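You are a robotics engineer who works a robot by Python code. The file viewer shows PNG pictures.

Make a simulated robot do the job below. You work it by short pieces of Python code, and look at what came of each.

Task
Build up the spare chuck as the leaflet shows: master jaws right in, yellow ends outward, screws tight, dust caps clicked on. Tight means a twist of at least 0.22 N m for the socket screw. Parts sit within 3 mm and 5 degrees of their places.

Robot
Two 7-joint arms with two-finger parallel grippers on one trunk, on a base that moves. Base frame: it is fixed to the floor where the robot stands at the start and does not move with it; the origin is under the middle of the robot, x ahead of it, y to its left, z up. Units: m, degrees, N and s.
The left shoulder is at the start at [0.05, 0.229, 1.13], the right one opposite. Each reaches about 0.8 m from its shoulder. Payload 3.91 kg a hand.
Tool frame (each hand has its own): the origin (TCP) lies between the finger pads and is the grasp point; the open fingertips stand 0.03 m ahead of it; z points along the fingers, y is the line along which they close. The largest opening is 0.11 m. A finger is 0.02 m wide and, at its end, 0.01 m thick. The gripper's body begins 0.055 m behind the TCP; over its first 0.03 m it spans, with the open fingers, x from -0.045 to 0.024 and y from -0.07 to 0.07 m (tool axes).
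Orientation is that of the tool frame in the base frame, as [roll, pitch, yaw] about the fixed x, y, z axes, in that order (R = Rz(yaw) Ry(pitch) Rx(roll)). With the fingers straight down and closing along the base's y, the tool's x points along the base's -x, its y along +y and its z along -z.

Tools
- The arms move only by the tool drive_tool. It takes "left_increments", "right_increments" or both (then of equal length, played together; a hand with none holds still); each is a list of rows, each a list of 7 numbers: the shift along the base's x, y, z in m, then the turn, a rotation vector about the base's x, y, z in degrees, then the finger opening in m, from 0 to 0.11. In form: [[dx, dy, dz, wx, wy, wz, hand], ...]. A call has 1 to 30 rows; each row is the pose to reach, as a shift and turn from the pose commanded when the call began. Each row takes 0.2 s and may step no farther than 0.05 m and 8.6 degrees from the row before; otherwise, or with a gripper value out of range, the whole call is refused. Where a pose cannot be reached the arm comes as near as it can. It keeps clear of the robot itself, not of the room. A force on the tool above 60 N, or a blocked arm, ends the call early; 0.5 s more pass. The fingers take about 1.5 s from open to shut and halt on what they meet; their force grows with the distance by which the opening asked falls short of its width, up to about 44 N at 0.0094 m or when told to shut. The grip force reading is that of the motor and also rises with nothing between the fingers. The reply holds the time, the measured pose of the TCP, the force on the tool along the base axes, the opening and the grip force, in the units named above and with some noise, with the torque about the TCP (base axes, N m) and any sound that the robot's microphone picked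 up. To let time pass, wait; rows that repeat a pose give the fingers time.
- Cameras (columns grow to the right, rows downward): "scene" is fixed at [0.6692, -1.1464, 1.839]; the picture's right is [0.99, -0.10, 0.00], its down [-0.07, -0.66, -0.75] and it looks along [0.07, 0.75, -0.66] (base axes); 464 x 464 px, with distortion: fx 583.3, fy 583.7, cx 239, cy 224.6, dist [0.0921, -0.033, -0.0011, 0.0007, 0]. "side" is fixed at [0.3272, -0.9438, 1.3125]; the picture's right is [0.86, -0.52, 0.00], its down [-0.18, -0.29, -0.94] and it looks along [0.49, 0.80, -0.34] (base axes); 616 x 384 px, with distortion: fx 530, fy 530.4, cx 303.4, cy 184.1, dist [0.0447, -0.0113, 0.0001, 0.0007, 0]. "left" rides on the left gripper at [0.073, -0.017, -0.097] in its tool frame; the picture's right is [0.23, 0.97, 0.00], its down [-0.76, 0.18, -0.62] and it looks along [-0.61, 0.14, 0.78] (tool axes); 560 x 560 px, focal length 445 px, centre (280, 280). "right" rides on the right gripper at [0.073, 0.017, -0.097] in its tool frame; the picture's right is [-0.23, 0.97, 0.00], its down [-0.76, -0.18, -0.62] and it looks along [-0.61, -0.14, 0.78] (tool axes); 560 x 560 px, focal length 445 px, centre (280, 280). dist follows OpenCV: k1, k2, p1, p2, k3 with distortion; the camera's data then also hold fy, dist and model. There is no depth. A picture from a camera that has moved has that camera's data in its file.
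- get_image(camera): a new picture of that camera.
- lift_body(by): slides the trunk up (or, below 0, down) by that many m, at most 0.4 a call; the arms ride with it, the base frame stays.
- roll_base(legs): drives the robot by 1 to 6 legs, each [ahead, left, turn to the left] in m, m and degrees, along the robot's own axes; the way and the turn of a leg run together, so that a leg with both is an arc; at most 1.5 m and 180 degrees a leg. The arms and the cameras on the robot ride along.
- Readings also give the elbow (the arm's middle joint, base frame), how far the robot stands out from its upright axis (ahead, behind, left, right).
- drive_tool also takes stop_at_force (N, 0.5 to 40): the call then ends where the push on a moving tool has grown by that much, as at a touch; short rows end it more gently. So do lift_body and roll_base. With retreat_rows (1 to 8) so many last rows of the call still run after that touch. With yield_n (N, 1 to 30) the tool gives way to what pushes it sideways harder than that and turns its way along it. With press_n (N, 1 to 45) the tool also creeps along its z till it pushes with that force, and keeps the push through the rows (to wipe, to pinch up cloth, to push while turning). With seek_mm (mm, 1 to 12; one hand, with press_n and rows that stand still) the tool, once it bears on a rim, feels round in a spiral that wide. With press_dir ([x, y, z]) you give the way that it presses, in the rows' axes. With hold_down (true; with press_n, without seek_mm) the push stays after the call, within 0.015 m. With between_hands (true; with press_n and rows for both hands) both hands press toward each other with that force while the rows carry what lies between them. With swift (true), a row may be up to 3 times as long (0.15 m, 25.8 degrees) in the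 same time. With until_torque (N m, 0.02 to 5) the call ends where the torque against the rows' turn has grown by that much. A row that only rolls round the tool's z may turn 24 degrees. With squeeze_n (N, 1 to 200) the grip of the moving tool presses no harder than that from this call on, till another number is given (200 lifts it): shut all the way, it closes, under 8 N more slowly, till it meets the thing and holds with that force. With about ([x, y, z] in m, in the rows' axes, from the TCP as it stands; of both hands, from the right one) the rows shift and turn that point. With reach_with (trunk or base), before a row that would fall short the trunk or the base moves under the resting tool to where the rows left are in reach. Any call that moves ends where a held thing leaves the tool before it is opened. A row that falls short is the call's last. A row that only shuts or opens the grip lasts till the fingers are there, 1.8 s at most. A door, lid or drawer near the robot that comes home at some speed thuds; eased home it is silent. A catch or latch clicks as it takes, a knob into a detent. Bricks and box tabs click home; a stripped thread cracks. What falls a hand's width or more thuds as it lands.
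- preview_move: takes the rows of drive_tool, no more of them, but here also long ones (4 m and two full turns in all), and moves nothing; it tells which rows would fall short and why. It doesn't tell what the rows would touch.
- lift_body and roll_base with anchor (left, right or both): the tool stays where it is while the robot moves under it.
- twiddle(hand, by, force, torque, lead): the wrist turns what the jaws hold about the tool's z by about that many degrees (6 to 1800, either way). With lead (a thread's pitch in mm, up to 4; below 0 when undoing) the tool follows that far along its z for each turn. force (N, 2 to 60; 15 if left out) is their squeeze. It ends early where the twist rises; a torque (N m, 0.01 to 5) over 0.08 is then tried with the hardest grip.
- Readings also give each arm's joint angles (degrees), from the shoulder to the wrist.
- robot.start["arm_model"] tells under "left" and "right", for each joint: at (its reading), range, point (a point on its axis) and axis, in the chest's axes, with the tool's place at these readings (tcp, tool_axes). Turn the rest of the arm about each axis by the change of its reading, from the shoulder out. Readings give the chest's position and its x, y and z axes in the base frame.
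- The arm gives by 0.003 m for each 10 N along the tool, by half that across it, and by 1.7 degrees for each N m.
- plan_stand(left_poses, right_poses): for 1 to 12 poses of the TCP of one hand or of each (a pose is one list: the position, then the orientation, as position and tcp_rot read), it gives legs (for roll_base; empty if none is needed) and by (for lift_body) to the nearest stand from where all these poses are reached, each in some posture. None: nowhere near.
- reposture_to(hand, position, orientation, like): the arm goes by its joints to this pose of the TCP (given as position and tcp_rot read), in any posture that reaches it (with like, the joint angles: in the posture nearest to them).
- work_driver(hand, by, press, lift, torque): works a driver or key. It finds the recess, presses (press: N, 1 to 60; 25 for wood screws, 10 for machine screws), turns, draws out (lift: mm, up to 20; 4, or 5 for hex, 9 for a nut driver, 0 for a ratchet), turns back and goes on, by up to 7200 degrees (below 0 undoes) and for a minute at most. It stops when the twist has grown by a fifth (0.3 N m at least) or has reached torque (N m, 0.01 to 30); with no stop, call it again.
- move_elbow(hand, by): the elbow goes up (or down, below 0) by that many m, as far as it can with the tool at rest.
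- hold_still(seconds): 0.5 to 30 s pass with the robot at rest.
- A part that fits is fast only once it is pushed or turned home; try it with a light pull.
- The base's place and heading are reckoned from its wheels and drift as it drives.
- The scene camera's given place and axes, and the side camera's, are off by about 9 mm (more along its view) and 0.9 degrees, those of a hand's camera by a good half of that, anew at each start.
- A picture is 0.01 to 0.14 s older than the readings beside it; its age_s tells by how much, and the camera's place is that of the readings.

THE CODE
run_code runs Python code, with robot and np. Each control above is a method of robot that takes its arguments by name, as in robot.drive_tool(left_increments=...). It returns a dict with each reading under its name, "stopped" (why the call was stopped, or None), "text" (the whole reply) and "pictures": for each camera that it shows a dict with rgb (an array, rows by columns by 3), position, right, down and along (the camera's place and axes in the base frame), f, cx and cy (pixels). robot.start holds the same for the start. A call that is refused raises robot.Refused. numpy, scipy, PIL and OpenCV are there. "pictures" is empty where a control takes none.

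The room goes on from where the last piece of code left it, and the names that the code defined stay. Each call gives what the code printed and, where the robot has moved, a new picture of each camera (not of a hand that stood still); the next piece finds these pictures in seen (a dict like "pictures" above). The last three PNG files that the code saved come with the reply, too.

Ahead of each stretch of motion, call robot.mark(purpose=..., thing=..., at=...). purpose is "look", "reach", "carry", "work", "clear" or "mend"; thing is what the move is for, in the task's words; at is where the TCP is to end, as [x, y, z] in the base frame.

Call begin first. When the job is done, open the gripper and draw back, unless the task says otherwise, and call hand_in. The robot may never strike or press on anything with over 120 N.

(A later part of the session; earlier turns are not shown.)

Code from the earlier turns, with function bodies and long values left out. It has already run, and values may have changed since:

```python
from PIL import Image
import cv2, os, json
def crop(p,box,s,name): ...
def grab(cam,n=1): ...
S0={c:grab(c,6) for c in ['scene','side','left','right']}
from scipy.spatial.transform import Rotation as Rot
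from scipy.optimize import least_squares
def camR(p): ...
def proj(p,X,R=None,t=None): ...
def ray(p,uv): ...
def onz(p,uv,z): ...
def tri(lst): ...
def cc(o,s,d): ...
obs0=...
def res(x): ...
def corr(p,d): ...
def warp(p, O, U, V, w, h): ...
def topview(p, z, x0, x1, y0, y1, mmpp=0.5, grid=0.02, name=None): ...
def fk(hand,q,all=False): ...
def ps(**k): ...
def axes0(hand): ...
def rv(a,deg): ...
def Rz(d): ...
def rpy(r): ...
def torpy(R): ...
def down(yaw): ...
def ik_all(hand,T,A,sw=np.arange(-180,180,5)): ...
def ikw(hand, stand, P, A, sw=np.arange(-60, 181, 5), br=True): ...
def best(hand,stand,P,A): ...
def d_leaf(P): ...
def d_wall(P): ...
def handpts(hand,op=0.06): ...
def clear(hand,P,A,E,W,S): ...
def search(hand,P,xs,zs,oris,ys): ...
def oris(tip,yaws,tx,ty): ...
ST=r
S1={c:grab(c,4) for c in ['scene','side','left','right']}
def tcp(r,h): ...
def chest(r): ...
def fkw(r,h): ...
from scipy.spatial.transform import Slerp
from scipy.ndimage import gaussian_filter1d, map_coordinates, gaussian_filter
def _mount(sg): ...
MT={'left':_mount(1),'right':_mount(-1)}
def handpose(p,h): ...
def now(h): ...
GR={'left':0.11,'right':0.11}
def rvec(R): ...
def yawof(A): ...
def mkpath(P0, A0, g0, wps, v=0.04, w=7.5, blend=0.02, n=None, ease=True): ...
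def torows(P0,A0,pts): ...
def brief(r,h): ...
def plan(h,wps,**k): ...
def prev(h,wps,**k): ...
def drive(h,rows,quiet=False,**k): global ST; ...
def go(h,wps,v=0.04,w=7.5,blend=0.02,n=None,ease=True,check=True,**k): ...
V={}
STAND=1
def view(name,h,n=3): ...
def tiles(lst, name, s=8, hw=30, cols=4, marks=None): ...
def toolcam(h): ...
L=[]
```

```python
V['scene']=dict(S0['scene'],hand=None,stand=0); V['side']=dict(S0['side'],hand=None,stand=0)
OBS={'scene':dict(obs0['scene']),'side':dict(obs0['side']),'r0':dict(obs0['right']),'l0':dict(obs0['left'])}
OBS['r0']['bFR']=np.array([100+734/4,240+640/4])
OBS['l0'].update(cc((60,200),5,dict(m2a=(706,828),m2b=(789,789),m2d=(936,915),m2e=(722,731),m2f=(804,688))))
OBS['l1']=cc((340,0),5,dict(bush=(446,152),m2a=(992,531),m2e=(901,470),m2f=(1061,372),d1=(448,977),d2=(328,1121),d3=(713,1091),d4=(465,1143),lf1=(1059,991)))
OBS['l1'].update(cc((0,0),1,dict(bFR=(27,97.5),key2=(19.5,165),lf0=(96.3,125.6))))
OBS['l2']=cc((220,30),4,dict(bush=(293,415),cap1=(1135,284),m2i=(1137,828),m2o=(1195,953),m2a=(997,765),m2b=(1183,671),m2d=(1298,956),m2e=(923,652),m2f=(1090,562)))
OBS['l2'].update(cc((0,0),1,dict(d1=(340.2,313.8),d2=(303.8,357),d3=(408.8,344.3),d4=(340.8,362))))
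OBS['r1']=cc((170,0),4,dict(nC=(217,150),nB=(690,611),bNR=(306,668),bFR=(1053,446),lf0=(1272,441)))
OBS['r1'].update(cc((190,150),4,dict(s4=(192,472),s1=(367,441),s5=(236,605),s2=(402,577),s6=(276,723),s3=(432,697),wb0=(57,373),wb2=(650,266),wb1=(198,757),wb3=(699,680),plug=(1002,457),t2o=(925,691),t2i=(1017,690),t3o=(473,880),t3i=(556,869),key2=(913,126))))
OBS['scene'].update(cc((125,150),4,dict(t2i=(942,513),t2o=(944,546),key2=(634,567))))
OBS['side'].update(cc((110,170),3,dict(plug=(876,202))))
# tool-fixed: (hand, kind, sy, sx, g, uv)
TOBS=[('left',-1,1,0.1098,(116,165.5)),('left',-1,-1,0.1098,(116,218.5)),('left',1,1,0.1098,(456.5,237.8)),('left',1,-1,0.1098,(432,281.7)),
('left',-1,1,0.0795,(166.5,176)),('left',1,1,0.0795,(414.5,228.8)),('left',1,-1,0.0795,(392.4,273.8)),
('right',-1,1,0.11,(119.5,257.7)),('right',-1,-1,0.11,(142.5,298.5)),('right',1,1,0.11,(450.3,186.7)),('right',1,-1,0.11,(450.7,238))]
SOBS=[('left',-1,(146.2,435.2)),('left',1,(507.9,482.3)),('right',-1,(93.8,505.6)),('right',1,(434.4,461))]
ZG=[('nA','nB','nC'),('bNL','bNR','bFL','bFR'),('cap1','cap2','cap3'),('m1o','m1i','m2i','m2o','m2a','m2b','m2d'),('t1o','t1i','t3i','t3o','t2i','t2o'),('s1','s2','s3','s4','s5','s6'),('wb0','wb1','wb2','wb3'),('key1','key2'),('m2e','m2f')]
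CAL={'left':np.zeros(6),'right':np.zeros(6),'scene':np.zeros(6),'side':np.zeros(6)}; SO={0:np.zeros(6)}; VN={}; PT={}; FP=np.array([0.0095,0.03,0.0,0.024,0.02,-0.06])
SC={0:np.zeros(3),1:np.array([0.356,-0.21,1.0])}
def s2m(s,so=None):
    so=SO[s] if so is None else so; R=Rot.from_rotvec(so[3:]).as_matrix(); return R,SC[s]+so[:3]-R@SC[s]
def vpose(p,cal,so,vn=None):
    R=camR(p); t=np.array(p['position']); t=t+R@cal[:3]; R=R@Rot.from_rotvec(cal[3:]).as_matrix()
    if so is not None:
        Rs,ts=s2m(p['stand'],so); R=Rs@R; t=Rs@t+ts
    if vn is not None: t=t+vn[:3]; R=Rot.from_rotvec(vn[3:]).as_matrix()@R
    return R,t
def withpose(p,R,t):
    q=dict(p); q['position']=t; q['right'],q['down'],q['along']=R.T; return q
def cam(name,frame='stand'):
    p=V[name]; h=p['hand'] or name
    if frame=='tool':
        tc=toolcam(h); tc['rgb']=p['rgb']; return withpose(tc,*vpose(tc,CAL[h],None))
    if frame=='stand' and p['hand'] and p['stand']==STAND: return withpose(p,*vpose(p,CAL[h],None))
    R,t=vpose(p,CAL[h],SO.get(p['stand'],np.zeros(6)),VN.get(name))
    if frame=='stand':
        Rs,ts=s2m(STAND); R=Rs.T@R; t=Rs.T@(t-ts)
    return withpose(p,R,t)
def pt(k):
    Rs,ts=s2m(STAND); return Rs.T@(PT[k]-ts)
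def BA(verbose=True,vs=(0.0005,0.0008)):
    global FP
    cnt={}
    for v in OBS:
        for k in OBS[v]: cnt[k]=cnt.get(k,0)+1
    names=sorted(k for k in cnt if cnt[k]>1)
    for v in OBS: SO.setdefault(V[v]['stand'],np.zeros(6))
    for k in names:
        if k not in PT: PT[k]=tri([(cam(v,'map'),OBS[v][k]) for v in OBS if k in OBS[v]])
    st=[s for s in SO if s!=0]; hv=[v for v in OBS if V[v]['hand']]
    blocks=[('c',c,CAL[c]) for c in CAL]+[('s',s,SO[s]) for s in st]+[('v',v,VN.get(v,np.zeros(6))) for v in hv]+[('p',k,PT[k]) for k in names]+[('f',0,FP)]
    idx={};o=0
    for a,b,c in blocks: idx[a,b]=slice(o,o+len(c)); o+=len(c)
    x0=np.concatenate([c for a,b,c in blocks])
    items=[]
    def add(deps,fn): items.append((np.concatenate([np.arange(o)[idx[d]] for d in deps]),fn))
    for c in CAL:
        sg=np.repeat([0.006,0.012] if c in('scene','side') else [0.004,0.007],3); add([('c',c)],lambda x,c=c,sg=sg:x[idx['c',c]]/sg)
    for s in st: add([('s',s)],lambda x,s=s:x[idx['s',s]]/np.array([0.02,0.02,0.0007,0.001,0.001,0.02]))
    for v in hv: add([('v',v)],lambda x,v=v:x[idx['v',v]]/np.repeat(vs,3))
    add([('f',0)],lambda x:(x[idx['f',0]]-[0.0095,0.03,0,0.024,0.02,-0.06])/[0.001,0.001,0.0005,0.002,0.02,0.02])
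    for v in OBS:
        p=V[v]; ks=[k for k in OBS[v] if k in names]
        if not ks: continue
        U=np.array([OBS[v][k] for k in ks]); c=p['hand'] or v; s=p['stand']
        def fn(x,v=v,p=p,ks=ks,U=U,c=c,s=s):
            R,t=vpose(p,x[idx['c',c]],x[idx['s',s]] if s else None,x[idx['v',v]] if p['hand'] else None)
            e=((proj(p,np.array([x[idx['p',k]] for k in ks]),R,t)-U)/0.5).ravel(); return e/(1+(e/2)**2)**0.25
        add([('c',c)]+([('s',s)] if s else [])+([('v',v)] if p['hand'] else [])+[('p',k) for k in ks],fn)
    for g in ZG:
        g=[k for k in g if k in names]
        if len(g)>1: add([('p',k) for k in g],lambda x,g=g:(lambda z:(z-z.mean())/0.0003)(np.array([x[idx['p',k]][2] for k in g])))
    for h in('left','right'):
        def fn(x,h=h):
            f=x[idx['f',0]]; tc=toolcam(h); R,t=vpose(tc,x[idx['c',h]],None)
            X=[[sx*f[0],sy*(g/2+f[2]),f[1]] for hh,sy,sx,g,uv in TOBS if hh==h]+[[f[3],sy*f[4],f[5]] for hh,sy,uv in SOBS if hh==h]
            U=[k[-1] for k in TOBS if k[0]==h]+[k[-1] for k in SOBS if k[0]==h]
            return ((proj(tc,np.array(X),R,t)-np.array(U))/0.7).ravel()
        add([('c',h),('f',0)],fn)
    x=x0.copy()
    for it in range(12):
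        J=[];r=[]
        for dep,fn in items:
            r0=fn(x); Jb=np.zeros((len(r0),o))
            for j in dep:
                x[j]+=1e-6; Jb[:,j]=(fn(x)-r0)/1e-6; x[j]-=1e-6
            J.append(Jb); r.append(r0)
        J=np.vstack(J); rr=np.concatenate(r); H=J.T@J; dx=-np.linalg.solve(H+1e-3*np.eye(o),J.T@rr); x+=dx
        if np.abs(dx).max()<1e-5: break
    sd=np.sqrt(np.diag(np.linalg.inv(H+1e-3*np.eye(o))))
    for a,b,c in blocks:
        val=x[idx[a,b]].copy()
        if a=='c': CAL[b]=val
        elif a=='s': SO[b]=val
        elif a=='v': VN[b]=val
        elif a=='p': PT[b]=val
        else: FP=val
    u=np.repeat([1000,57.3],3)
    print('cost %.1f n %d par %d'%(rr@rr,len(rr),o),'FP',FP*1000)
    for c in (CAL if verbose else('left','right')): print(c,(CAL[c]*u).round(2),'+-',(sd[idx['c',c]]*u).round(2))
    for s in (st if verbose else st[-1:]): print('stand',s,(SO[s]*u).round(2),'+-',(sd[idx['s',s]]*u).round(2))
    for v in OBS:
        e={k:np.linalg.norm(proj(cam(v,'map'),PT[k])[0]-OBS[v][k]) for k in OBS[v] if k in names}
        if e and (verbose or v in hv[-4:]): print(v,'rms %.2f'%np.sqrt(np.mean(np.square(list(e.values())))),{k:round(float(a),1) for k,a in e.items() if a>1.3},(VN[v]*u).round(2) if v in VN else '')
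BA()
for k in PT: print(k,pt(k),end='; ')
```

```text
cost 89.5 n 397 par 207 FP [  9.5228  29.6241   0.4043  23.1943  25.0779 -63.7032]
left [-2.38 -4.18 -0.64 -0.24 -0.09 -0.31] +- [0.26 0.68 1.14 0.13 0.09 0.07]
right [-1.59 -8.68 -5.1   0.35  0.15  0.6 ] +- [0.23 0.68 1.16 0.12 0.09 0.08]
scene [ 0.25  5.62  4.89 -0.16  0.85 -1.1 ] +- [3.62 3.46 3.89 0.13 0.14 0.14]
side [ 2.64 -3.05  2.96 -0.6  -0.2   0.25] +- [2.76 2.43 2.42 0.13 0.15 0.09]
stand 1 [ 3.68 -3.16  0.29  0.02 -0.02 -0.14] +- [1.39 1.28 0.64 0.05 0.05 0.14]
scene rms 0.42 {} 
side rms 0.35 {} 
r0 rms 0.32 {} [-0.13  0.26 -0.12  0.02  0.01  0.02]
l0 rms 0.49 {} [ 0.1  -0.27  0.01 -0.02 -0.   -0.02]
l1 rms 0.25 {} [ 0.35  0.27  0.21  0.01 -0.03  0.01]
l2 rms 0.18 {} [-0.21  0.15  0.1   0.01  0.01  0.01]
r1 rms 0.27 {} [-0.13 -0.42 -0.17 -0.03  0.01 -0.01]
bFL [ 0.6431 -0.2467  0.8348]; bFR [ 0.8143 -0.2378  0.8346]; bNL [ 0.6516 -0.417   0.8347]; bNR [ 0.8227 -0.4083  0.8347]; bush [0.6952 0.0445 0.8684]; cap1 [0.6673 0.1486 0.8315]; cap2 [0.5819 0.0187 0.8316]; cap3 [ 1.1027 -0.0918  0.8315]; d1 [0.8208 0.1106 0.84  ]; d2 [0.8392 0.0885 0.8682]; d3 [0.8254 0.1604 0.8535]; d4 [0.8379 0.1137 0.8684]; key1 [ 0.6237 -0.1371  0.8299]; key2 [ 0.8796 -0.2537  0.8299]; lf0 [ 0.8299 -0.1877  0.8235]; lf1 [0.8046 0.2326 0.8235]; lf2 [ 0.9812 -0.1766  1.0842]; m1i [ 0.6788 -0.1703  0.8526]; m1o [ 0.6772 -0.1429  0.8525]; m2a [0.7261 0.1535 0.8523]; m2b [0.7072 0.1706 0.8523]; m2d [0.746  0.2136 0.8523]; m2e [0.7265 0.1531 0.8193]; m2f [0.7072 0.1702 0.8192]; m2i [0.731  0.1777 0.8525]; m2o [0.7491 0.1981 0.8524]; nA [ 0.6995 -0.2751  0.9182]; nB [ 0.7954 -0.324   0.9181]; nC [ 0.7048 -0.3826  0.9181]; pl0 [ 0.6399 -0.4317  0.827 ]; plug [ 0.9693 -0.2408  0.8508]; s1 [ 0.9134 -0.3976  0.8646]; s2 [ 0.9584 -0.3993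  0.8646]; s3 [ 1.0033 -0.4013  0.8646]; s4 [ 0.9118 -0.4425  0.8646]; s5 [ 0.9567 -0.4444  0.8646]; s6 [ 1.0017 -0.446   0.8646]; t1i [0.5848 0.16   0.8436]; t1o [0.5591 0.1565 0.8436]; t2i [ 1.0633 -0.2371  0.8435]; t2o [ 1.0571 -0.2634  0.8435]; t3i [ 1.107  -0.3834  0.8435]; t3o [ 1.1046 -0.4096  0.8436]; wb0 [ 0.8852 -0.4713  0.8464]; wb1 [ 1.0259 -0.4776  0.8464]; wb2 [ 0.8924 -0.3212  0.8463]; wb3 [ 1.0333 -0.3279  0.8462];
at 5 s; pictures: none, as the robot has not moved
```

```python
def circ(c,r,a0=0,a1=360,n=48,R=None):
    a=np.radians(np.linspace(a0,a1,n)); X=np.c_[r*np.cos(a),r*np.sin(a),0*a]
    return (X if R is None else X@R.T)+np.array(c)
def seg(a,b,n=14,m=0.08):
    t=np.linspace(m,1-m,n)[:,None]; return np.array(a)*(1-t)+np.array(b)*t
def _img(p):
    if '_f' not in p: p['_f']=np.stack([gaussian_filter(np.sqrt(p['rgb'][...,k].astype(float)+4)*16,0.6) for k in range(3)])
    return p['_f']
def edgesearch(p,uv,rng,thr=3.0):
    tg=np.gradient(uv,axis=0); tg/=np.linalg.norm(tg,axis=1)[:,None]+1e-9; nm=np.c_[-tg[:,1],tg[:,0]]
    s=np.arange(-rng-0.5,rng+0.51,0.25); F=_img(p); pr=0
    for o in(-1,0,1):
        Q=uv[:,None,:]+s[None,:,None]*nm[:,None,:]+o*tg[:,None,:]-0.5
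        pr=pr+np.stack([map_coordinates(F[k],[Q[...,1],Q[...,0]],order=1,mode='nearest') for k in range(3)])/3
    g=np.linalg.norm(pr[:,:,4:]-pr[:,:,:-4],axis=0); s=s[2:-2]
    gw=g*np.exp(-0.5*(s/(rng*0.9))**2); i=gw.argmax(1); ok=(i>0)&(i<len(s)-1); ii=np.arange(len(uv))
    for _ in range(3):
        i=np.clip(i,1,len(s)-2); i=i+(g[ii,i+1]>g[ii,i])*1-((g[ii,i-1]>g[ii,i])&(g[ii,i+1]<=g[ii,i]))*1
    ok&=(i>0)&(i<len(s)-1); i=np.clip(i,1,len(s)-2)
    a,b,c=g[ii,i-1],g[ii,i],g[ii,i+1]; d=s[i]+0.25*np.clip(0.5*(a-c)/(a-2*b+c-1e-9),-1,1)
    h,w=F.shape[1:]; ok&=(b>thr)&(uv[:,0]>3)&(uv[:,0]<w-3)&(uv[:,1]>3)&(uv[:,1]<h-3)
    return uv+d[:,None]*nm,nm,ok
def efit(cams,model,x0,sig,rngs=(6,4,2.5,2),name=None,s=4,thr=3.0,quiet=False,pad=12):
    # model(x,i)-> list of polylines for cam i ; sig prior sigma (0 = fixed)
    x0=np.array(x0,float); sig=np.array(sig,float); fr=sig>0; x=x0.copy()
    for rng in rngs:
        M=[]
        for i,p in enumerate(cams):
            q=[edgesearch(p,proj(p,c),rng,thr) for c in model(x,i)]
            M.append([np.concatenate([k[j] for k in q]) for j in range(3)])
        def res(z):
            y=x0.copy(); y[fr]=x0[fr]+z*sig[fr]
            r=[(((proj(p,np.vstack(model(y,i)))-M[i][0])*M[i][1]).sum(1))[M[i][2]] for i,p in enumerate(cams)]
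            e=np.concatenate(r); c=max(0.5,rng/5); return np.r_[np.sign(e)*c*np.sqrt(np.log1p((e/c)**2))/0.7,z]
        so=least_squares(res,(x-x0)[fr]/sig[fr]); x[fr]=x0[fr]+so.x*sig[fr]
    e=np.concatenate([(((proj(p,np.vstack(model(x,i)))-M[i][0])*M[i][1]).sum(1))[M[i][2]] for i,p in enumerate(cams)])
    sd=np.zeros(len(x)); sd[fr]=np.sqrt(np.diag(np.linalg.inv(so.jac.T@so.jac)))*sig[fr]
    if not quiet: print('efit',x.round(5).tolist(),'sd',sd.round(5).tolist(),'n',len(e),'med %.2f in1 %.2f'%(np.median(abs(e)),np.mean(abs(e)<1)))
    if name: overlay([(p,model(x,i)) for i,p in enumerate(cams)],name,s,pad)
    return x
def overlay(lst,name,s=4,pad=12,maxw=1500):
    T=[]
    for p,cs in lst:
        U=np.vstack([proj(p,c) for c in cs]); h,w=p['rgb'].shape[:2]
        u0,v0=np.maximum(U.min(0)-pad,0).astype(int); u1,v1=np.minimum(U.max(0)+pad,[w,h]).astype(int)
        t=np.array(Image.fromarray(p['rgb']).crop((u0,v0,u1,v1)).resize((int((u1-u0)*s),int((v1-v0)*s)),Image.BICUBIC))
        for u in U: cv2.circle(t,(int(round((u[0]-u0)*s*4-2)),int(round((u[1]-v0)*s*4-2))),5,(255,0,255),-1,cv2.LINE_AA,2)
        T.append(t)
    H=max(t.shape[0] for t in T); im=Image.fromarray(np.hstack([np.pad(t,((0,H-t.shape[0]),(0,4),(0,0))) for t in T]))
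    if im.width>maxw: im=im.resize((maxw,int(im.height*maxw/im.width)),Image.LANCZOS)
    im.save(name)
def bushm(x,i): return [circ(x[:3],x[3]),circ(x[:3],x[4]),circ([x[0],x[1],x[5]],x[6],150,210,16)]
xb=efit([cam('l1'),cam('l2')],bushm,list(pt('bush'))+[0.024,0.011,0.8195,0.024],[.002,.002,.002,.002,.002,0,.002],name='a.png')
def fr2(c,ang): 
    R=Rz(ang); return lambda *a:np.array(c)+np.array(a)@R.T
def chuckm(x,i=0,slots=(0,1,2)):
    c=x[:3]; out=[]; R,w,rb=x[4:7]
    for k in slots:
        a=x[3]+60+120*k; f=fr2(c,a); da=np.degrees(np.arcsin(w/R))+3; db=np.degrees(np.arcsin(w/rb))+4
        out+=[circ(c,R,a+da,a+120-da,30),circ(c,rb,a+db,a+120-db,8)]
        for sg in(-1,1): out.append(seg(f(np.sqrt(rb**2-w*w),sg*w,0),f(np.sqrt(R*R-w*w),sg*w,0)))
    return out
cn=(pt('nA')+pt('nB')+pt('nC'))/3; print(cn,[(np.degrees(np.arctan2(*(pt(k)-cn)[[1,0]])),np.linalg.norm(pt(k)-cn)) for k in('nA','nB','nC')])
xc=efit([cam('r1'),cam('r0'),cam('side')],chuckm,[cn[0],cn[1],0.909,2.9,0.089,0.013,0.026],[.002,.002,.003,1,.003,.002,.002],name='b.png',s=3)
```

```text
efit [0.69545, 0.04429, 0.86913, 0.02387, 0.0113, 0.8195, 0.02482] sd [0.0001, 7e-05, 0.0003, 6e-05, 5e-05, 0.0, 0.00013] n 193 med 0.26 in1 0.82
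[ 0.7332 -0.3272  0.9181] [(np.float64(122.93159937645643), np.float64(0.0620827717810099)), (np.float64(2.972654593389476), np.float64(0.06230291172015186)), (np.float64(-117.22337438771567), np.float64(0.062231717366779175))]
efit [0.73374, -0.32673, 0.91005, 2.9067, 0.08487, 0.01333, 0.02591] sd [7e-05, 8e-05, 0.00012, 0.07463, 0.0001, 6e-05, 0.0001] n 492 med 0.40 in1 0.76
at 5 s; pictures: a.png, b.png
```

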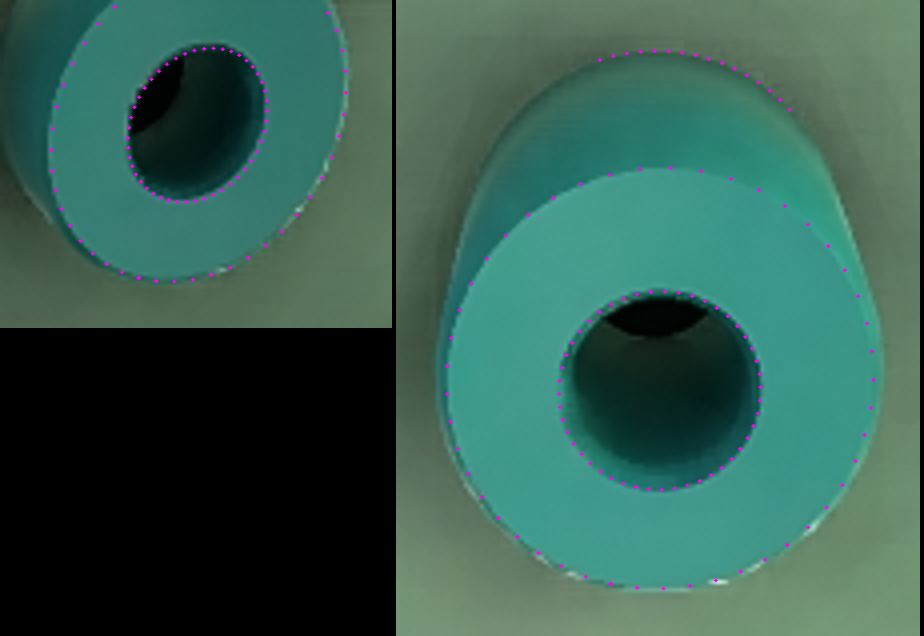

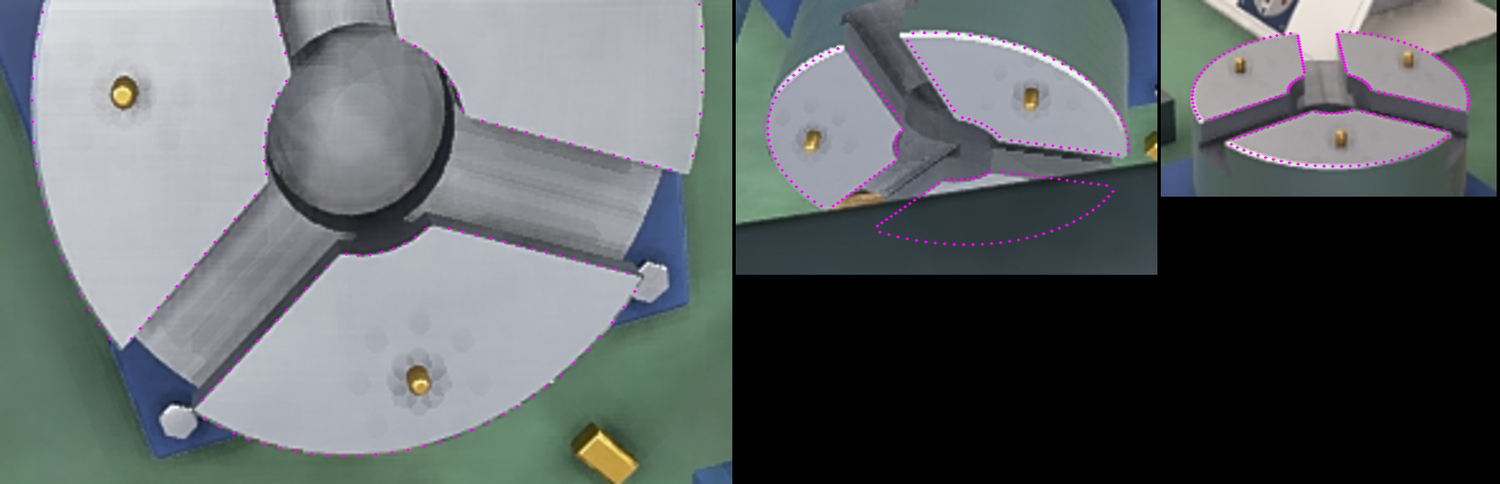

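```python
def depthm(x,i):
    c=xc[:2]; out=[]
    if i==0:
        out.append(circ([*c,x[0]],0.0259,-80,70,30))
        for a in(62.9,-57.1): out+=[circ([*c,x[1]],0.0259,a-25,a+25,10),circ([*c,x[1]],0.085,a-6,a+6,10)]
    else:
        out+=[circ([*c,x[1]],0.085,182.9-10,182.9+10,10)]
    return out
xd=efit([cam('r1'),cam('r0')],depthm,[0.872,0.889],[.004,.003],rngs=(3,2,2),name='a.png',s=4)
for k in('m2a','m2b','m2d','m2e','m2f','m2i','m2o'): 
    u=pt('m2o')-pt('m2i'); u[2]=0; u/=np.linalg.norm(u); o=(pt('m2a')+pt('m2b'))/2; d=pt(k)-o
    print(k,(d@u).round(4),(np.cross(u,d)[2]).round(4),pt(k)[2].round(4))
# slot mouth, rectified from r0 and side
c=np.array([*xc[:2],0.91]); 
def mouth(p,ang):
    R=Rz(ang); s=0.0001; O=c+R@np.array([0.083,-0.035,0.005]); return warp(p,O,R@np.array([0,s,0]),np.array([0,0,-s]),700,400)
Image.fromarray(np.vstack([mouth(cam('r0'),182.9),mouth(cam('scene'),-57.1)])).save('b.png')
crop(S0['side'],(225,240,275,290),16,'c.png');
```

```text
efit [0.86964, 0.88933] sd [0.00045, 0.00031] n 79 med 0.21 in1 0.97
m2a -0.0001 -0.0128 0.8523
m2b 0.0001 0.0128 0.8523
m2d 0.058 0.0123 0.8523
m2e -0.0002 -0.0133 0.8193
m2f -0.0002 0.0125 0.8192
m2i 0.0212 -0.0003 0.8525
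m2o 0.0485 -0.0003 0.8524
at 5 s; pictures: a.png, b.png, c.png
```

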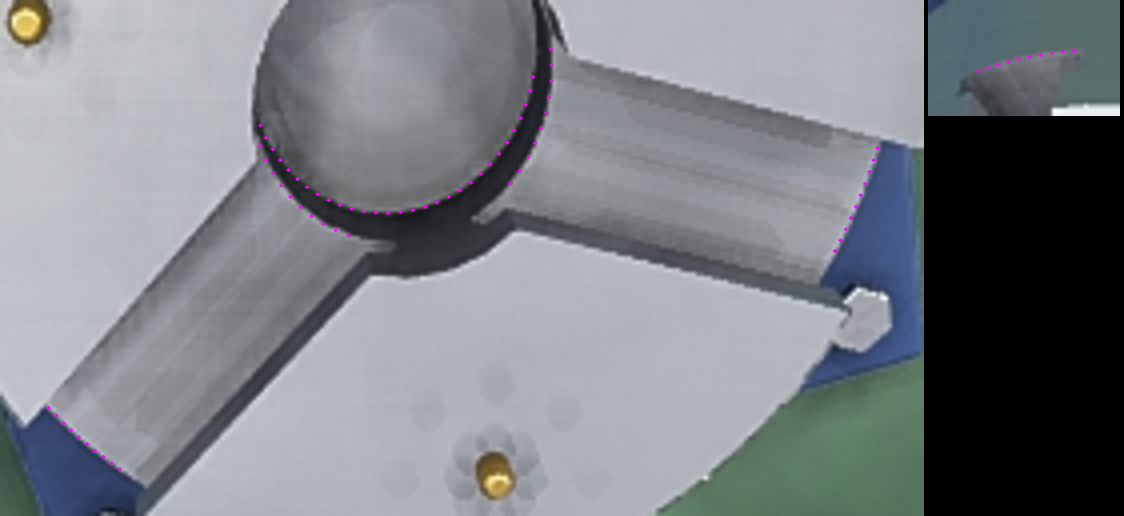

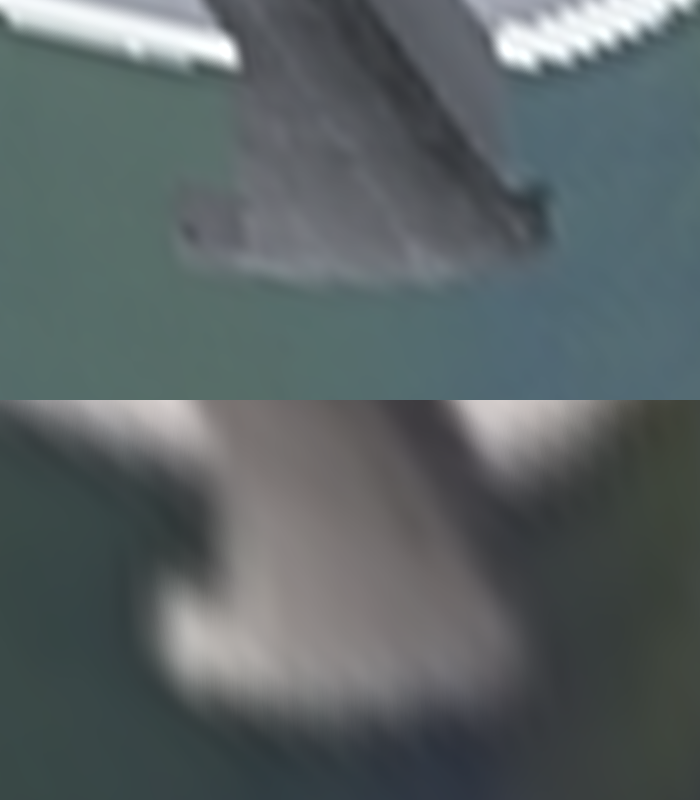

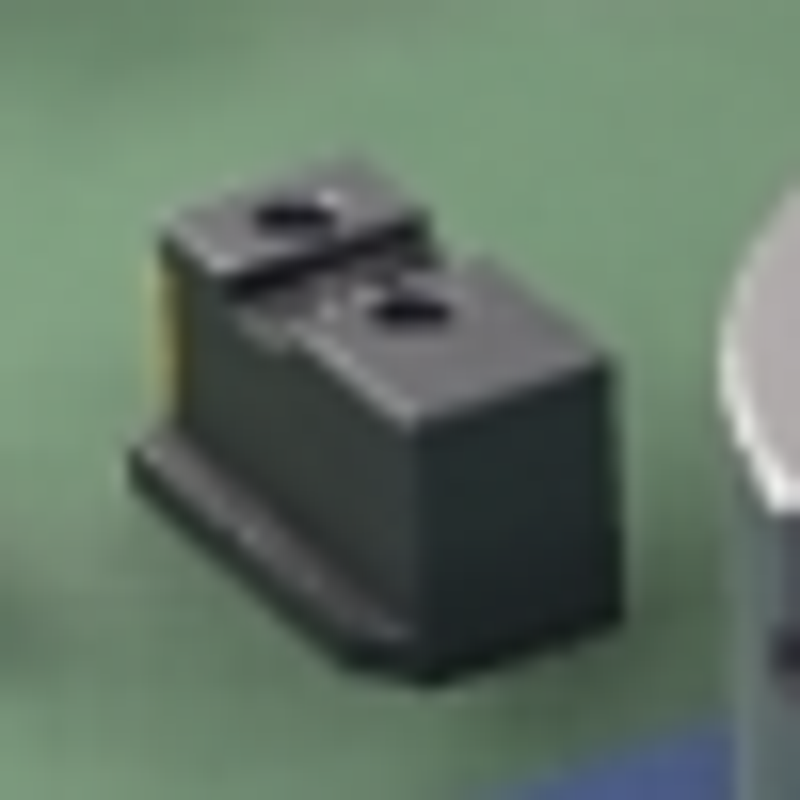

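```python
ZT=0.8195
def grip(h,g=0.0,**k):
    return drive(h,[[0,0,0,0,0,0,g]],**k)
robot.mark(purpose='reach',thing='centre bush',at=[0.6954,0.0443,0.890])
go('left',[([0.6954,0.0443,0.92],down(0),0.068),([0.6954,0.0443,0.890],None,None)],v=0.025); view('l3','left')
xb2=efit([cam('l3')],lambda x,i:[circ(x[:3],0.0239),circ(x[:3],0.0113)],xb[:3],[.002,.002,.001],name='a.png')
```

```text
6.3 | [0.6937, 0.0444, 0.8886] | [-179.9, -0.1, 179.7] | [-0.4, 0.3, -0.2] | [-0.01, 0.0, 0.0] | 0.0678 | 0.2 | [86.1, 68.4, -96.5, 130.4, -97.6, 83.2, -117.0] | [0.5459, 0.2996, 1.1147]
  >> ["left joints allow a turn about the tool's z of: [50.0, -290.0]"]
  cam-tcp [0.6949 0.0441 0.8878] yaw -0.07 z-axis [-0.001  -0.0015 -1.    ]
efit [0.69621, 0.04459, 0.86875] sd [0.00013, 6e-05, 0.0002] n 93 med 0.38 in1 0.87
at 6 s; pictures: scene, left, side, a.png
```

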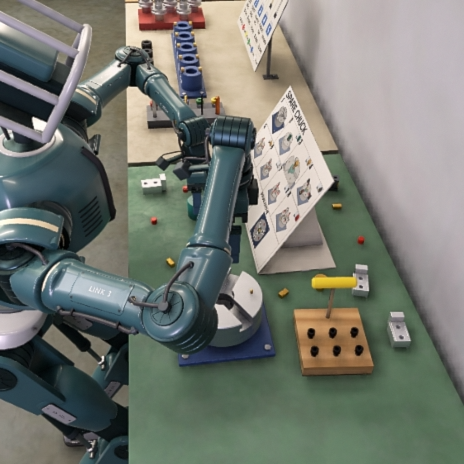

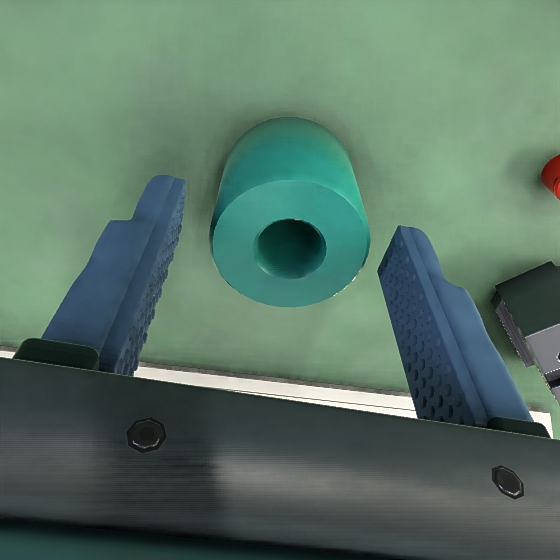

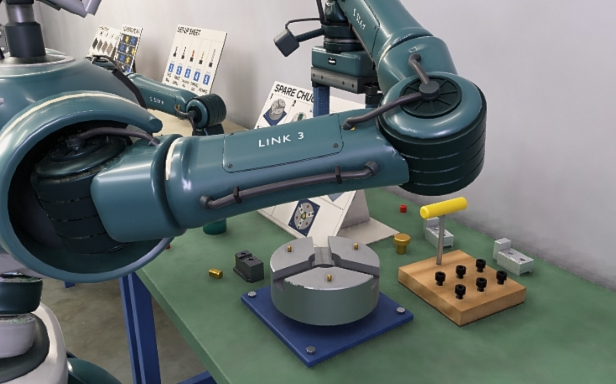

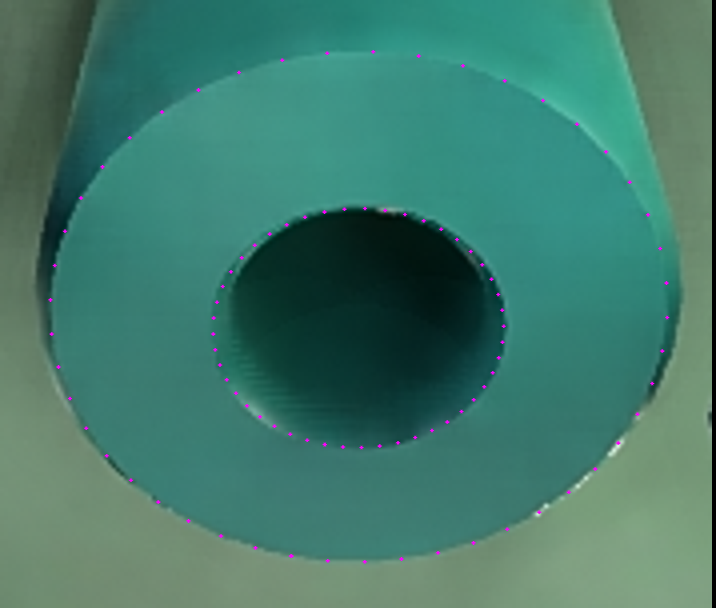

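```python
drive('left',[[0.001,0.0003,0.002,0,0,0,0.058],[0.001,0.0003,0.002,0,0,0,0.0]]); print(now('left')); view('l4','left')
xbt=efit([cam('l4','tool')],lambda x,i:[circ(x[:3],0.0239),circ(x[:3],0.0113)],[0,0,0.021],[.002,.002,.001],name='a.png')
```

```text
7.5 | [0.6962, 0.0452, 0.8909] | [-179.9, -0.1, 179.7] | [-0.2, 0.4, -0.2] | [0.06, 0.08, 0.01] | 0.0506 | 43.9 | [86.3, 68.5, -96.3, 130.2, -97.2, 83.4, -117.4] | [0.5459, 0.2996, 1.1147]
  >> ["left joints allow a turn about the tool's z of: [50.0, -290.0]"]
(array([0.6955, 0.0446, 0.8904]), array([[-1.    ,  0.0028, -0.003 ],
       [ 0.0029,  1.    , -0.0034],
       [ 0.003 , -0.0034, -1.    ]]))
efit [6e-05, 3e-05, 0.02138] sd [0.00012, 6e-05, 0.00019] n 91 med 0.31 in1 0.92
at 8 s; pictures: scene, left, side, a.png
```

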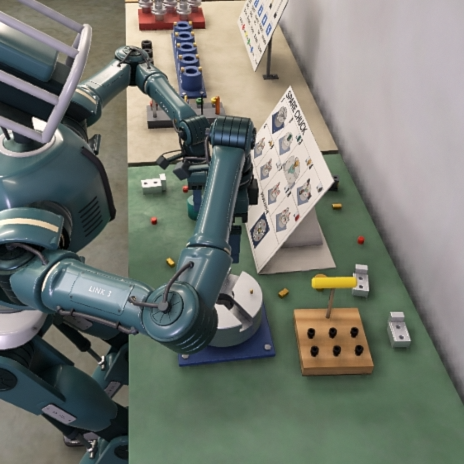

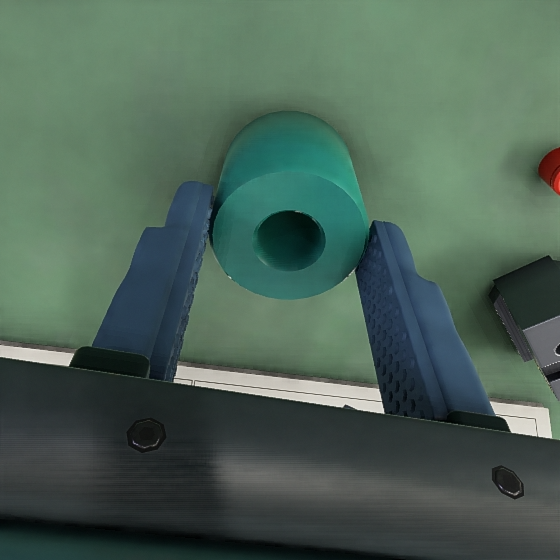

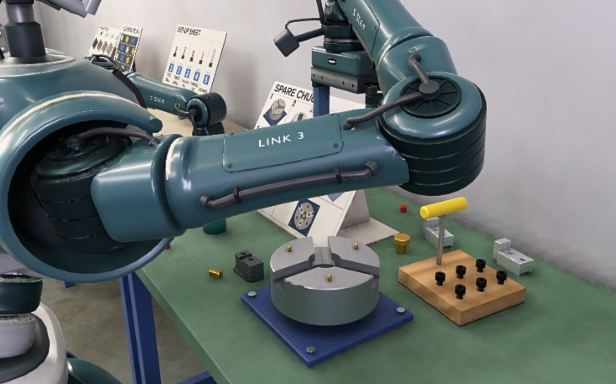

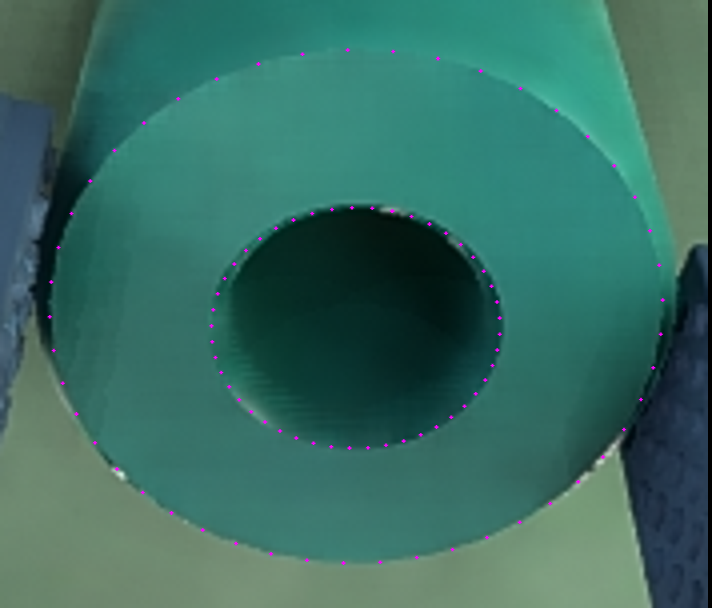

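```python
def go2(wl,wr,v=0.04,w=7.5,blend=0.03,n=None,dl=0,dr=0,dry=False,**k):
    global ST
    B={h:now(h) for h in('left','right')}
    pl=mkpath(*B['left'],GR['left'],wl,v=v,w=w,blend=blend); pr=mkpath(*B['right'],GR['right'],wr,v=v,w=w,blend=blend)
    pl=[(*B['left'],GR['left'])]*dl+pl; pr=[(*B['right'],GR['right'])]*dr+pr
    N=max(len(pl),len(pr)); pl+=[pl[-1]]*(N-len(pl)); pr+=[pr[-1]]*(N-len(pr))
    while pl:
        a,b=pl[:30],pr[:30]; pl,pr=pl[30:],pr[30:]
        kw=dict(left_increments=torows(*B['left'],a),right_increments=torows(*B['right'],b))
        t=robot.preview_move(**kw)['text']
        if 'short' in t or dry: print('NOT MOVED:',N,t); return None
        r=robot.drive_tool(**kw,**k); ST=r; GR['left']=a[-1][2]; GR['right']=b[-1][2]; B={'left':a[-1][:2],'right':b[-1][:2]}
        if r['stopped']: break
    for h in('left','right'):
        brief(r,h); P,A=now(h); print('  cam-tcp',P,'yaw %.2f'%yawof(A),'z-axis',A[:,2])
    return r
robot.mark(purpose='carry',thing='centre bush',at=[0.7337,-0.3267,0.994])
go2([([0.6955,0.03,1.01],None,None),([0.7337,-0.30,1.01],down(0),None),([0.7337,-0.3267,0.994],None,None)],[([0.88,-0.53,1.10],down(45),0.06)],dl=0)
view('l5','left'); view('r2','right');
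```

```text
NOT MOVED: 15 right hand would fall short: row 7, 8, 9, 10, 11, 12, 13, 14, 15 (row 7: joint 6, 7 at its end (1 is at the shoulder); short by 0.025 m and 5.0 degrees; another posture of the arm reaches the last pose; with reach_with the robot looks for a place from which the rows are in reach)
at 8 s; pictures: scene, side
```

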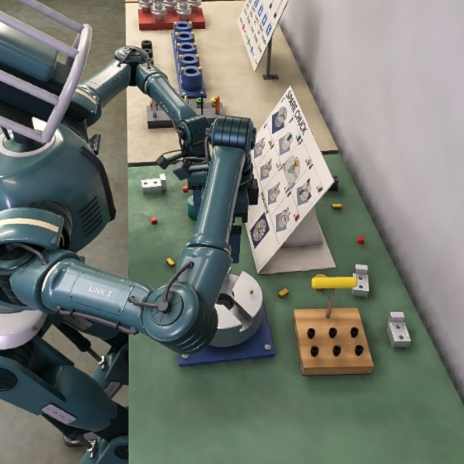

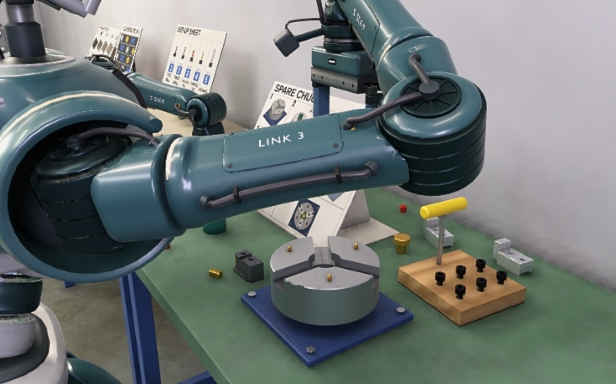

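```python
def stand():
    c,R=chest(ST); return (c[0],c[1],np.degrees(np.arctan2(R[1,0],R[0,0])),c[2])
print(best('right',stand(),[0.87,-0.53,1.07],down(0)),best('left',stand(),[0.7337,-0.3267,0.994],down(0)))
go2([([0.6955,0.03,1.01],None,None),([0.7337,-0.30,1.01],down(0),None),([0.7337,-0.3267,0.994],None,None)],[([0.87,-0.53,1.07],down(0),0.06)],dl=0)
view('l5','left'); view('r2','right');
```

```text
(75, [122, 47, -116, 80, -69, 92, -152], 19, -55, 110) (85, [98, -4, -89, 84, -82, 92, -91], 18, 15, 115)
10.9 | [0.7347, -0.3296, 0.9972] | [179.8, 0.2, 179.9] | [0.4, 0.4, -6.4] | [0.02, 0.01, -0.01] | 0.0506 | 44.0 | [98.6, -5.1, -88.8, 83.5, -81.7, 91.5, -90.7] | [0.7125, -0.0308, 1.1763]
  >> ["left joints allow a turn about the tool's z of: [80.0, -270.0]", "right joints allow a turn about the tool's z of: [320.0, -20.0]"]
  cam-tcp [ 0.7342 -0.329   0.9977] yaw -0.10 z-axis [ 0.0027  0.0022 -1.    ]
10.9 | [0.8702, -0.5318, 1.0695] | [-180.0, -0.3, 179.9] | [0.2, -0.5, -0.6] | [0.0, 0.02, 0.01] | 0.0601 | 0.0 | [106.3, 49.5, -91.3, 79.7, -81.3, 103.0, -149.5] | [0.607, -0.662, 1.1901]
  >> ["left joints allow a turn about the tool's z of: [80.0, -270.0]", "right joints allow a turn about the tool's z of: [320.0, -20.0]"]
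  cam-tcp [ 0.871  -0.5312  1.0707] yaw -0.05 z-axis [-0.005  -0.0002 -1.    ]
at 11 s; pictures: scene, right, left, side
```

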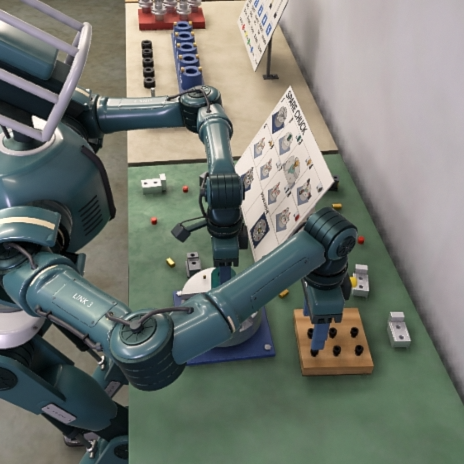

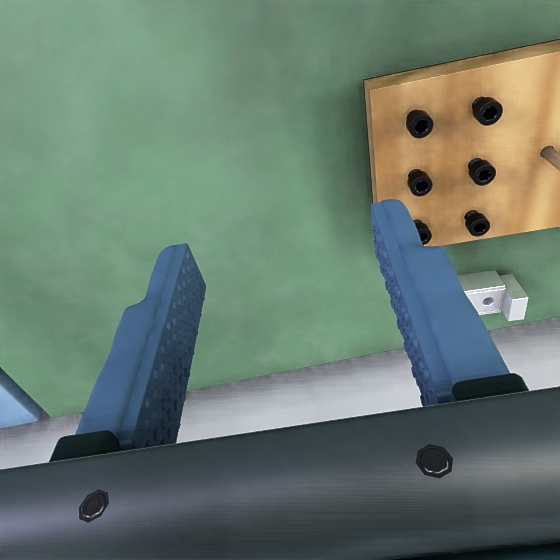

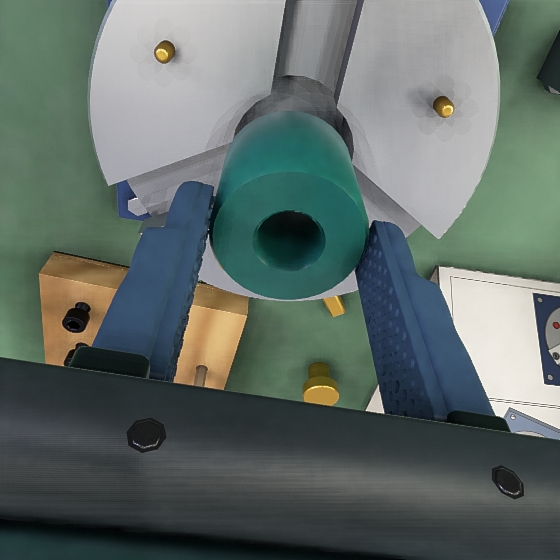

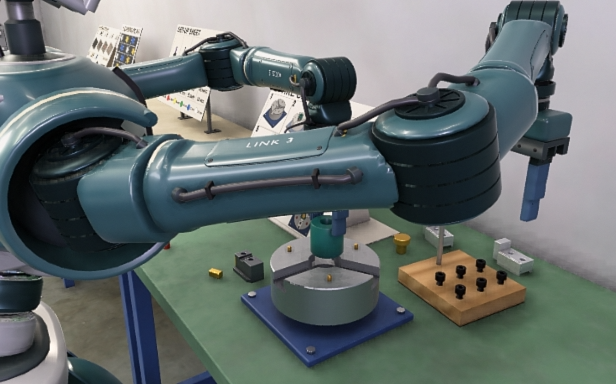

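```python
def box(x0,x1,y0,y1,z0,z1): return np.array([[x,y,z] for x in(x0,x1) for y in(y0,y1) for z in(z0,z1)],float)
def hullmask(m,p,X):
    cv2.fillConvexPoly(m,cv2.convexHull(np.round(proj(p,X)).astype(np.int32)),1)
def setmask(name,g,held=(),world=(),dil=4):
    tc=cam(name,'tool'); m=np.zeros((560,560),np.uint8)
    hullmask(m,tc,box(-0.02,0.0245,-0.075,0.075,-0.085,-0.055))
    if g is not None:
      for sg in(-1,1):
        hullmask(m,tc,box(-0.01,0.01,sg*g/2,sg*(g/2+0.0115),-0.06,0.03)); hullmask(m,tc,box(-0.0105,0.0105,sg*g/2,sg*(g/2+0.016),-0.06,0.008)); hullmask(m,tc,box(-0.012,0.012,sg*g/2,sg*(g/2+0.018),-0.06,-0.04))
    for X in held: hullmask(m,tc,X)
    for X in world: hullmask(m,cam(name),X)
    V[name]['mask']=cv2.dilate(m,np.ones((2*dil+1,2*dil+1),np.uint8))>0
_es=edgesearch
def edgesearch(p,uv,rng,thr=3.0):
    a,b,ok=_es(p,uv,rng,thr)
    if 'mask' in p:
        i=np.clip(uv.astype(int),0,559); ok=ok&~p['mask'][i[:,1],i[:,0]]
    return a,b,ok
def cyl(c,r,z0,z1): return np.vstack([circ([c[0],c[1],z0],r),circ([c[0],c[1],z1],r)])
def fitchuck(names,x0,extra=None,name='a.png',sig=(.003,.003,.002,1),s=2.5,rngs=(8,5,3,2)):
    def m(x,i): return chuckm(np.r_[x,0.0849,0.01335,0.0259])
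    return efit([cam(n) for n in names],m,x0,sig,name=name,s=s,rngs=rngs)
setmask('l5',0.0506,[cyl([0,0],0.025,0.0214,0.0714)])
xl=fitchuck(['l5'],xc[:4])
xbt=efit([cam('l5','tool')|{'mask':np.zeros((560,560),bool)}],lambda x,i:[circ(x[:3],0.0239),circ(x[:3],0.0113)],[0,0,0.021],[.002,.002,.001])
print(now('left'))
```

```text
efit [0.7332, -0.32643, 0.90882, 2.75287] sd [9e-05, 6e-05, 0.00017, 0.05813] n 95 med 0.23 in1 0.86
efit [-0.00011, 8e-05, 0.02158] sd [0.00011, 6e-05, 0.00019] n 94 med 0.27 in1 0.87
(array([ 0.7342, -0.329 ,  0.9977]), array([[-1.    ,  0.0017,  0.0027],
       [ 0.0017,  1.    ,  0.0022],
       [-0.0027,  0.0022, -1.    ]]))
at 11 s; pictures: a.png
```

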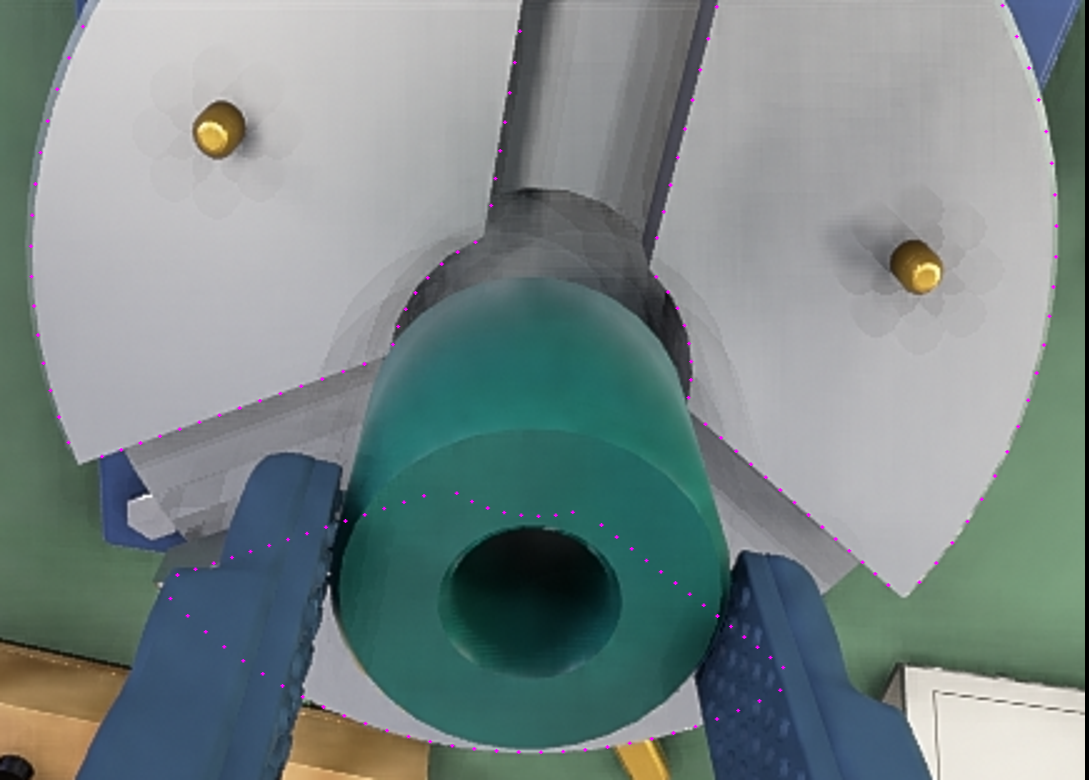

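```python
robot.mark(purpose='carry',thing='centre bush',at=[0.7333,-0.3265,0.941])
go('left',[([0.7333,-0.3265,0.984],down(0),None)],v=0.008); view('l6','left')
setmask('l6',0.0506,[cyl([0,0],0.025,0.0214,0.0714)]); xl=fitchuck(['l6'],xl,name=None)
```

```text
12.0 | [0.7351, -0.3267, 0.9827] | [-179.9, 0.2, -179.6] | [-0.3, -0.8, -5.1] | [0.0, -0.05, 0.02] | 0.0506 | 44.2 | [97.2, -4.2, -90.0, 85.0, -83.0, 90.1, -89.9] | [0.7125, -0.0214, 1.1699]
  >> ["left joints allow a turn about the tool's z of: [80.0, -280.0]"]
  cam-tcp [ 0.7346 -0.3253  0.9817] yaw 0.39 z-axis [ 0.0027 -0.0004 -1.    ]
efit [0.73328, -0.32732, 0.90789, 2.8161] sd [9e-05, 5e-05, 0.00013, 0.06312] n 100 med 0.27 in1 0.84
at 12 s; pictures: scene, left, side
```

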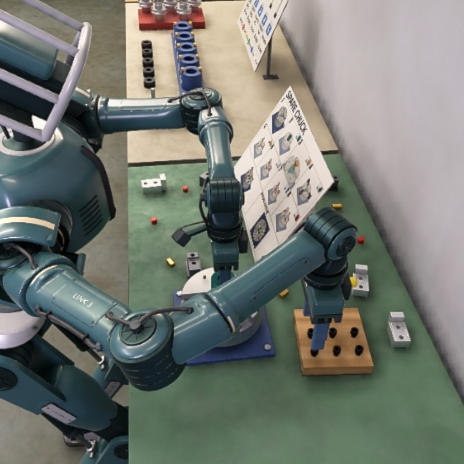

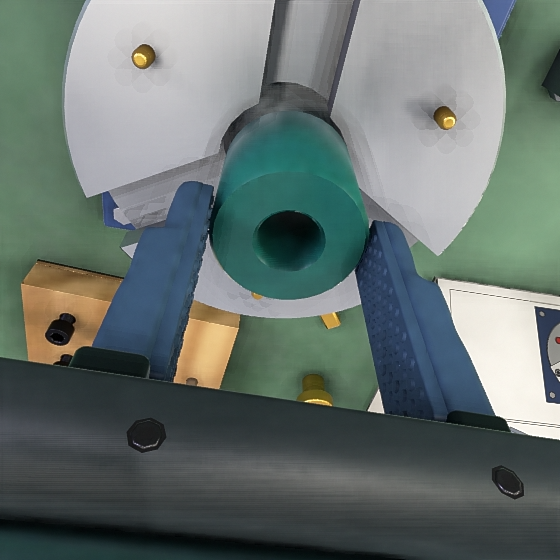

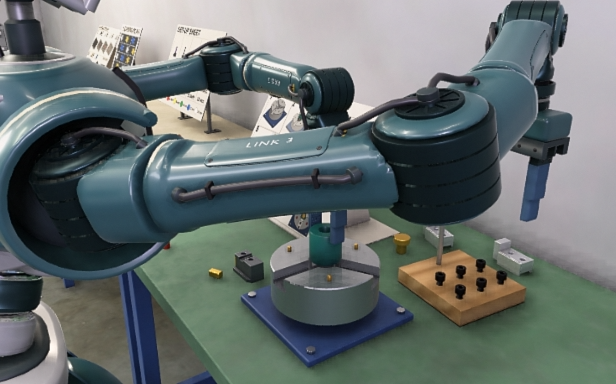

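```python
def rel(name,x):
    P,A=handpose(V[name],V[name]['hand']); return P-x[:3],yawof(A)-x[3],A[:,2]
print(rel('l6',xl))
for i in range(2):
    r=robot.hold_still(seconds=0.6); ST=r; brief(r,'left'); print(r['chest position'],r['chest axes'])
    view('l7','left'); setmask('l7',0.0506,[cyl([0,0],0.025,0.0214,0.0714)]); xl=fitchuck(['l7'],xl,name=None); print(now('left')[0],rel('l7',xl))
```

```text
(array([0.0014, 0.002 , 0.0738]), np.float64(-2.4289402368608557), array([ 0.0027, -0.0004, -1.    ]))
12.6 | [0.7351, -0.3267, 0.9827] | [-180.0, 0.2, -179.7] | [-0.3, -0.8, -4.2] | [-0.04, -0.02, -0.04] | 0.0506 | 43.9 | [97.3, -4.1, -90.0, 85.0, -83.0, 90.1, -90.0] | [0.7125, -0.0214, 1.1699]
[0.3565, -0.2091, 1.1311] [[0.9999, -0.0101, -0.0003], [0.0101, 0.9999, 0.0002], [0.0003, -0.0002, 1.0]]
efit [0.73317, -0.32727, 0.90793, 2.82686] sd [9e-05, 6e-05, 0.00012, 0.06473] n 100 med 0.28 in1 0.83
[ 0.7346 -0.3253  0.9817] (array([0.0014, 0.002 , 0.0738]), np.float64(-2.480015171071987), array([ 0.0028,  0.0001, -1.    ]))
13.2 | [0.7351, -0.3266, 0.9827] | [-180.0, 0.2, -179.7] | [-0.5, -1.2, -4.3] | [-0.04, -0.01, -0.05] | 0.0506 | 43.9 | [97.3, -4.1, -90.0, 85.0, -83.0, 90.1, -90.0] | [0.7125, -0.0214, 1.1699]
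[0.3565, -0.2091, 1.1311] [[0.9999, -0.0101, -0.0003], [0.0101, 0.9999, 0.0002], [0.0003, -0.0002, 1.0]]
efit [0.73324, -0.32733, 0.90797, 2.81449] sd [9e-05, 6e-05, 0.00013, 0.06438] n 100 med 0.28 in1 0.82
[ 0.7347 -0.3252  0.9817] (array([0.0014, 0.0021, 0.0737]), np.float64(-2.4659151215304016), array([ 0.0028,  0.0001, -1.    ]))
at 13 s; pictures: scene, side
```

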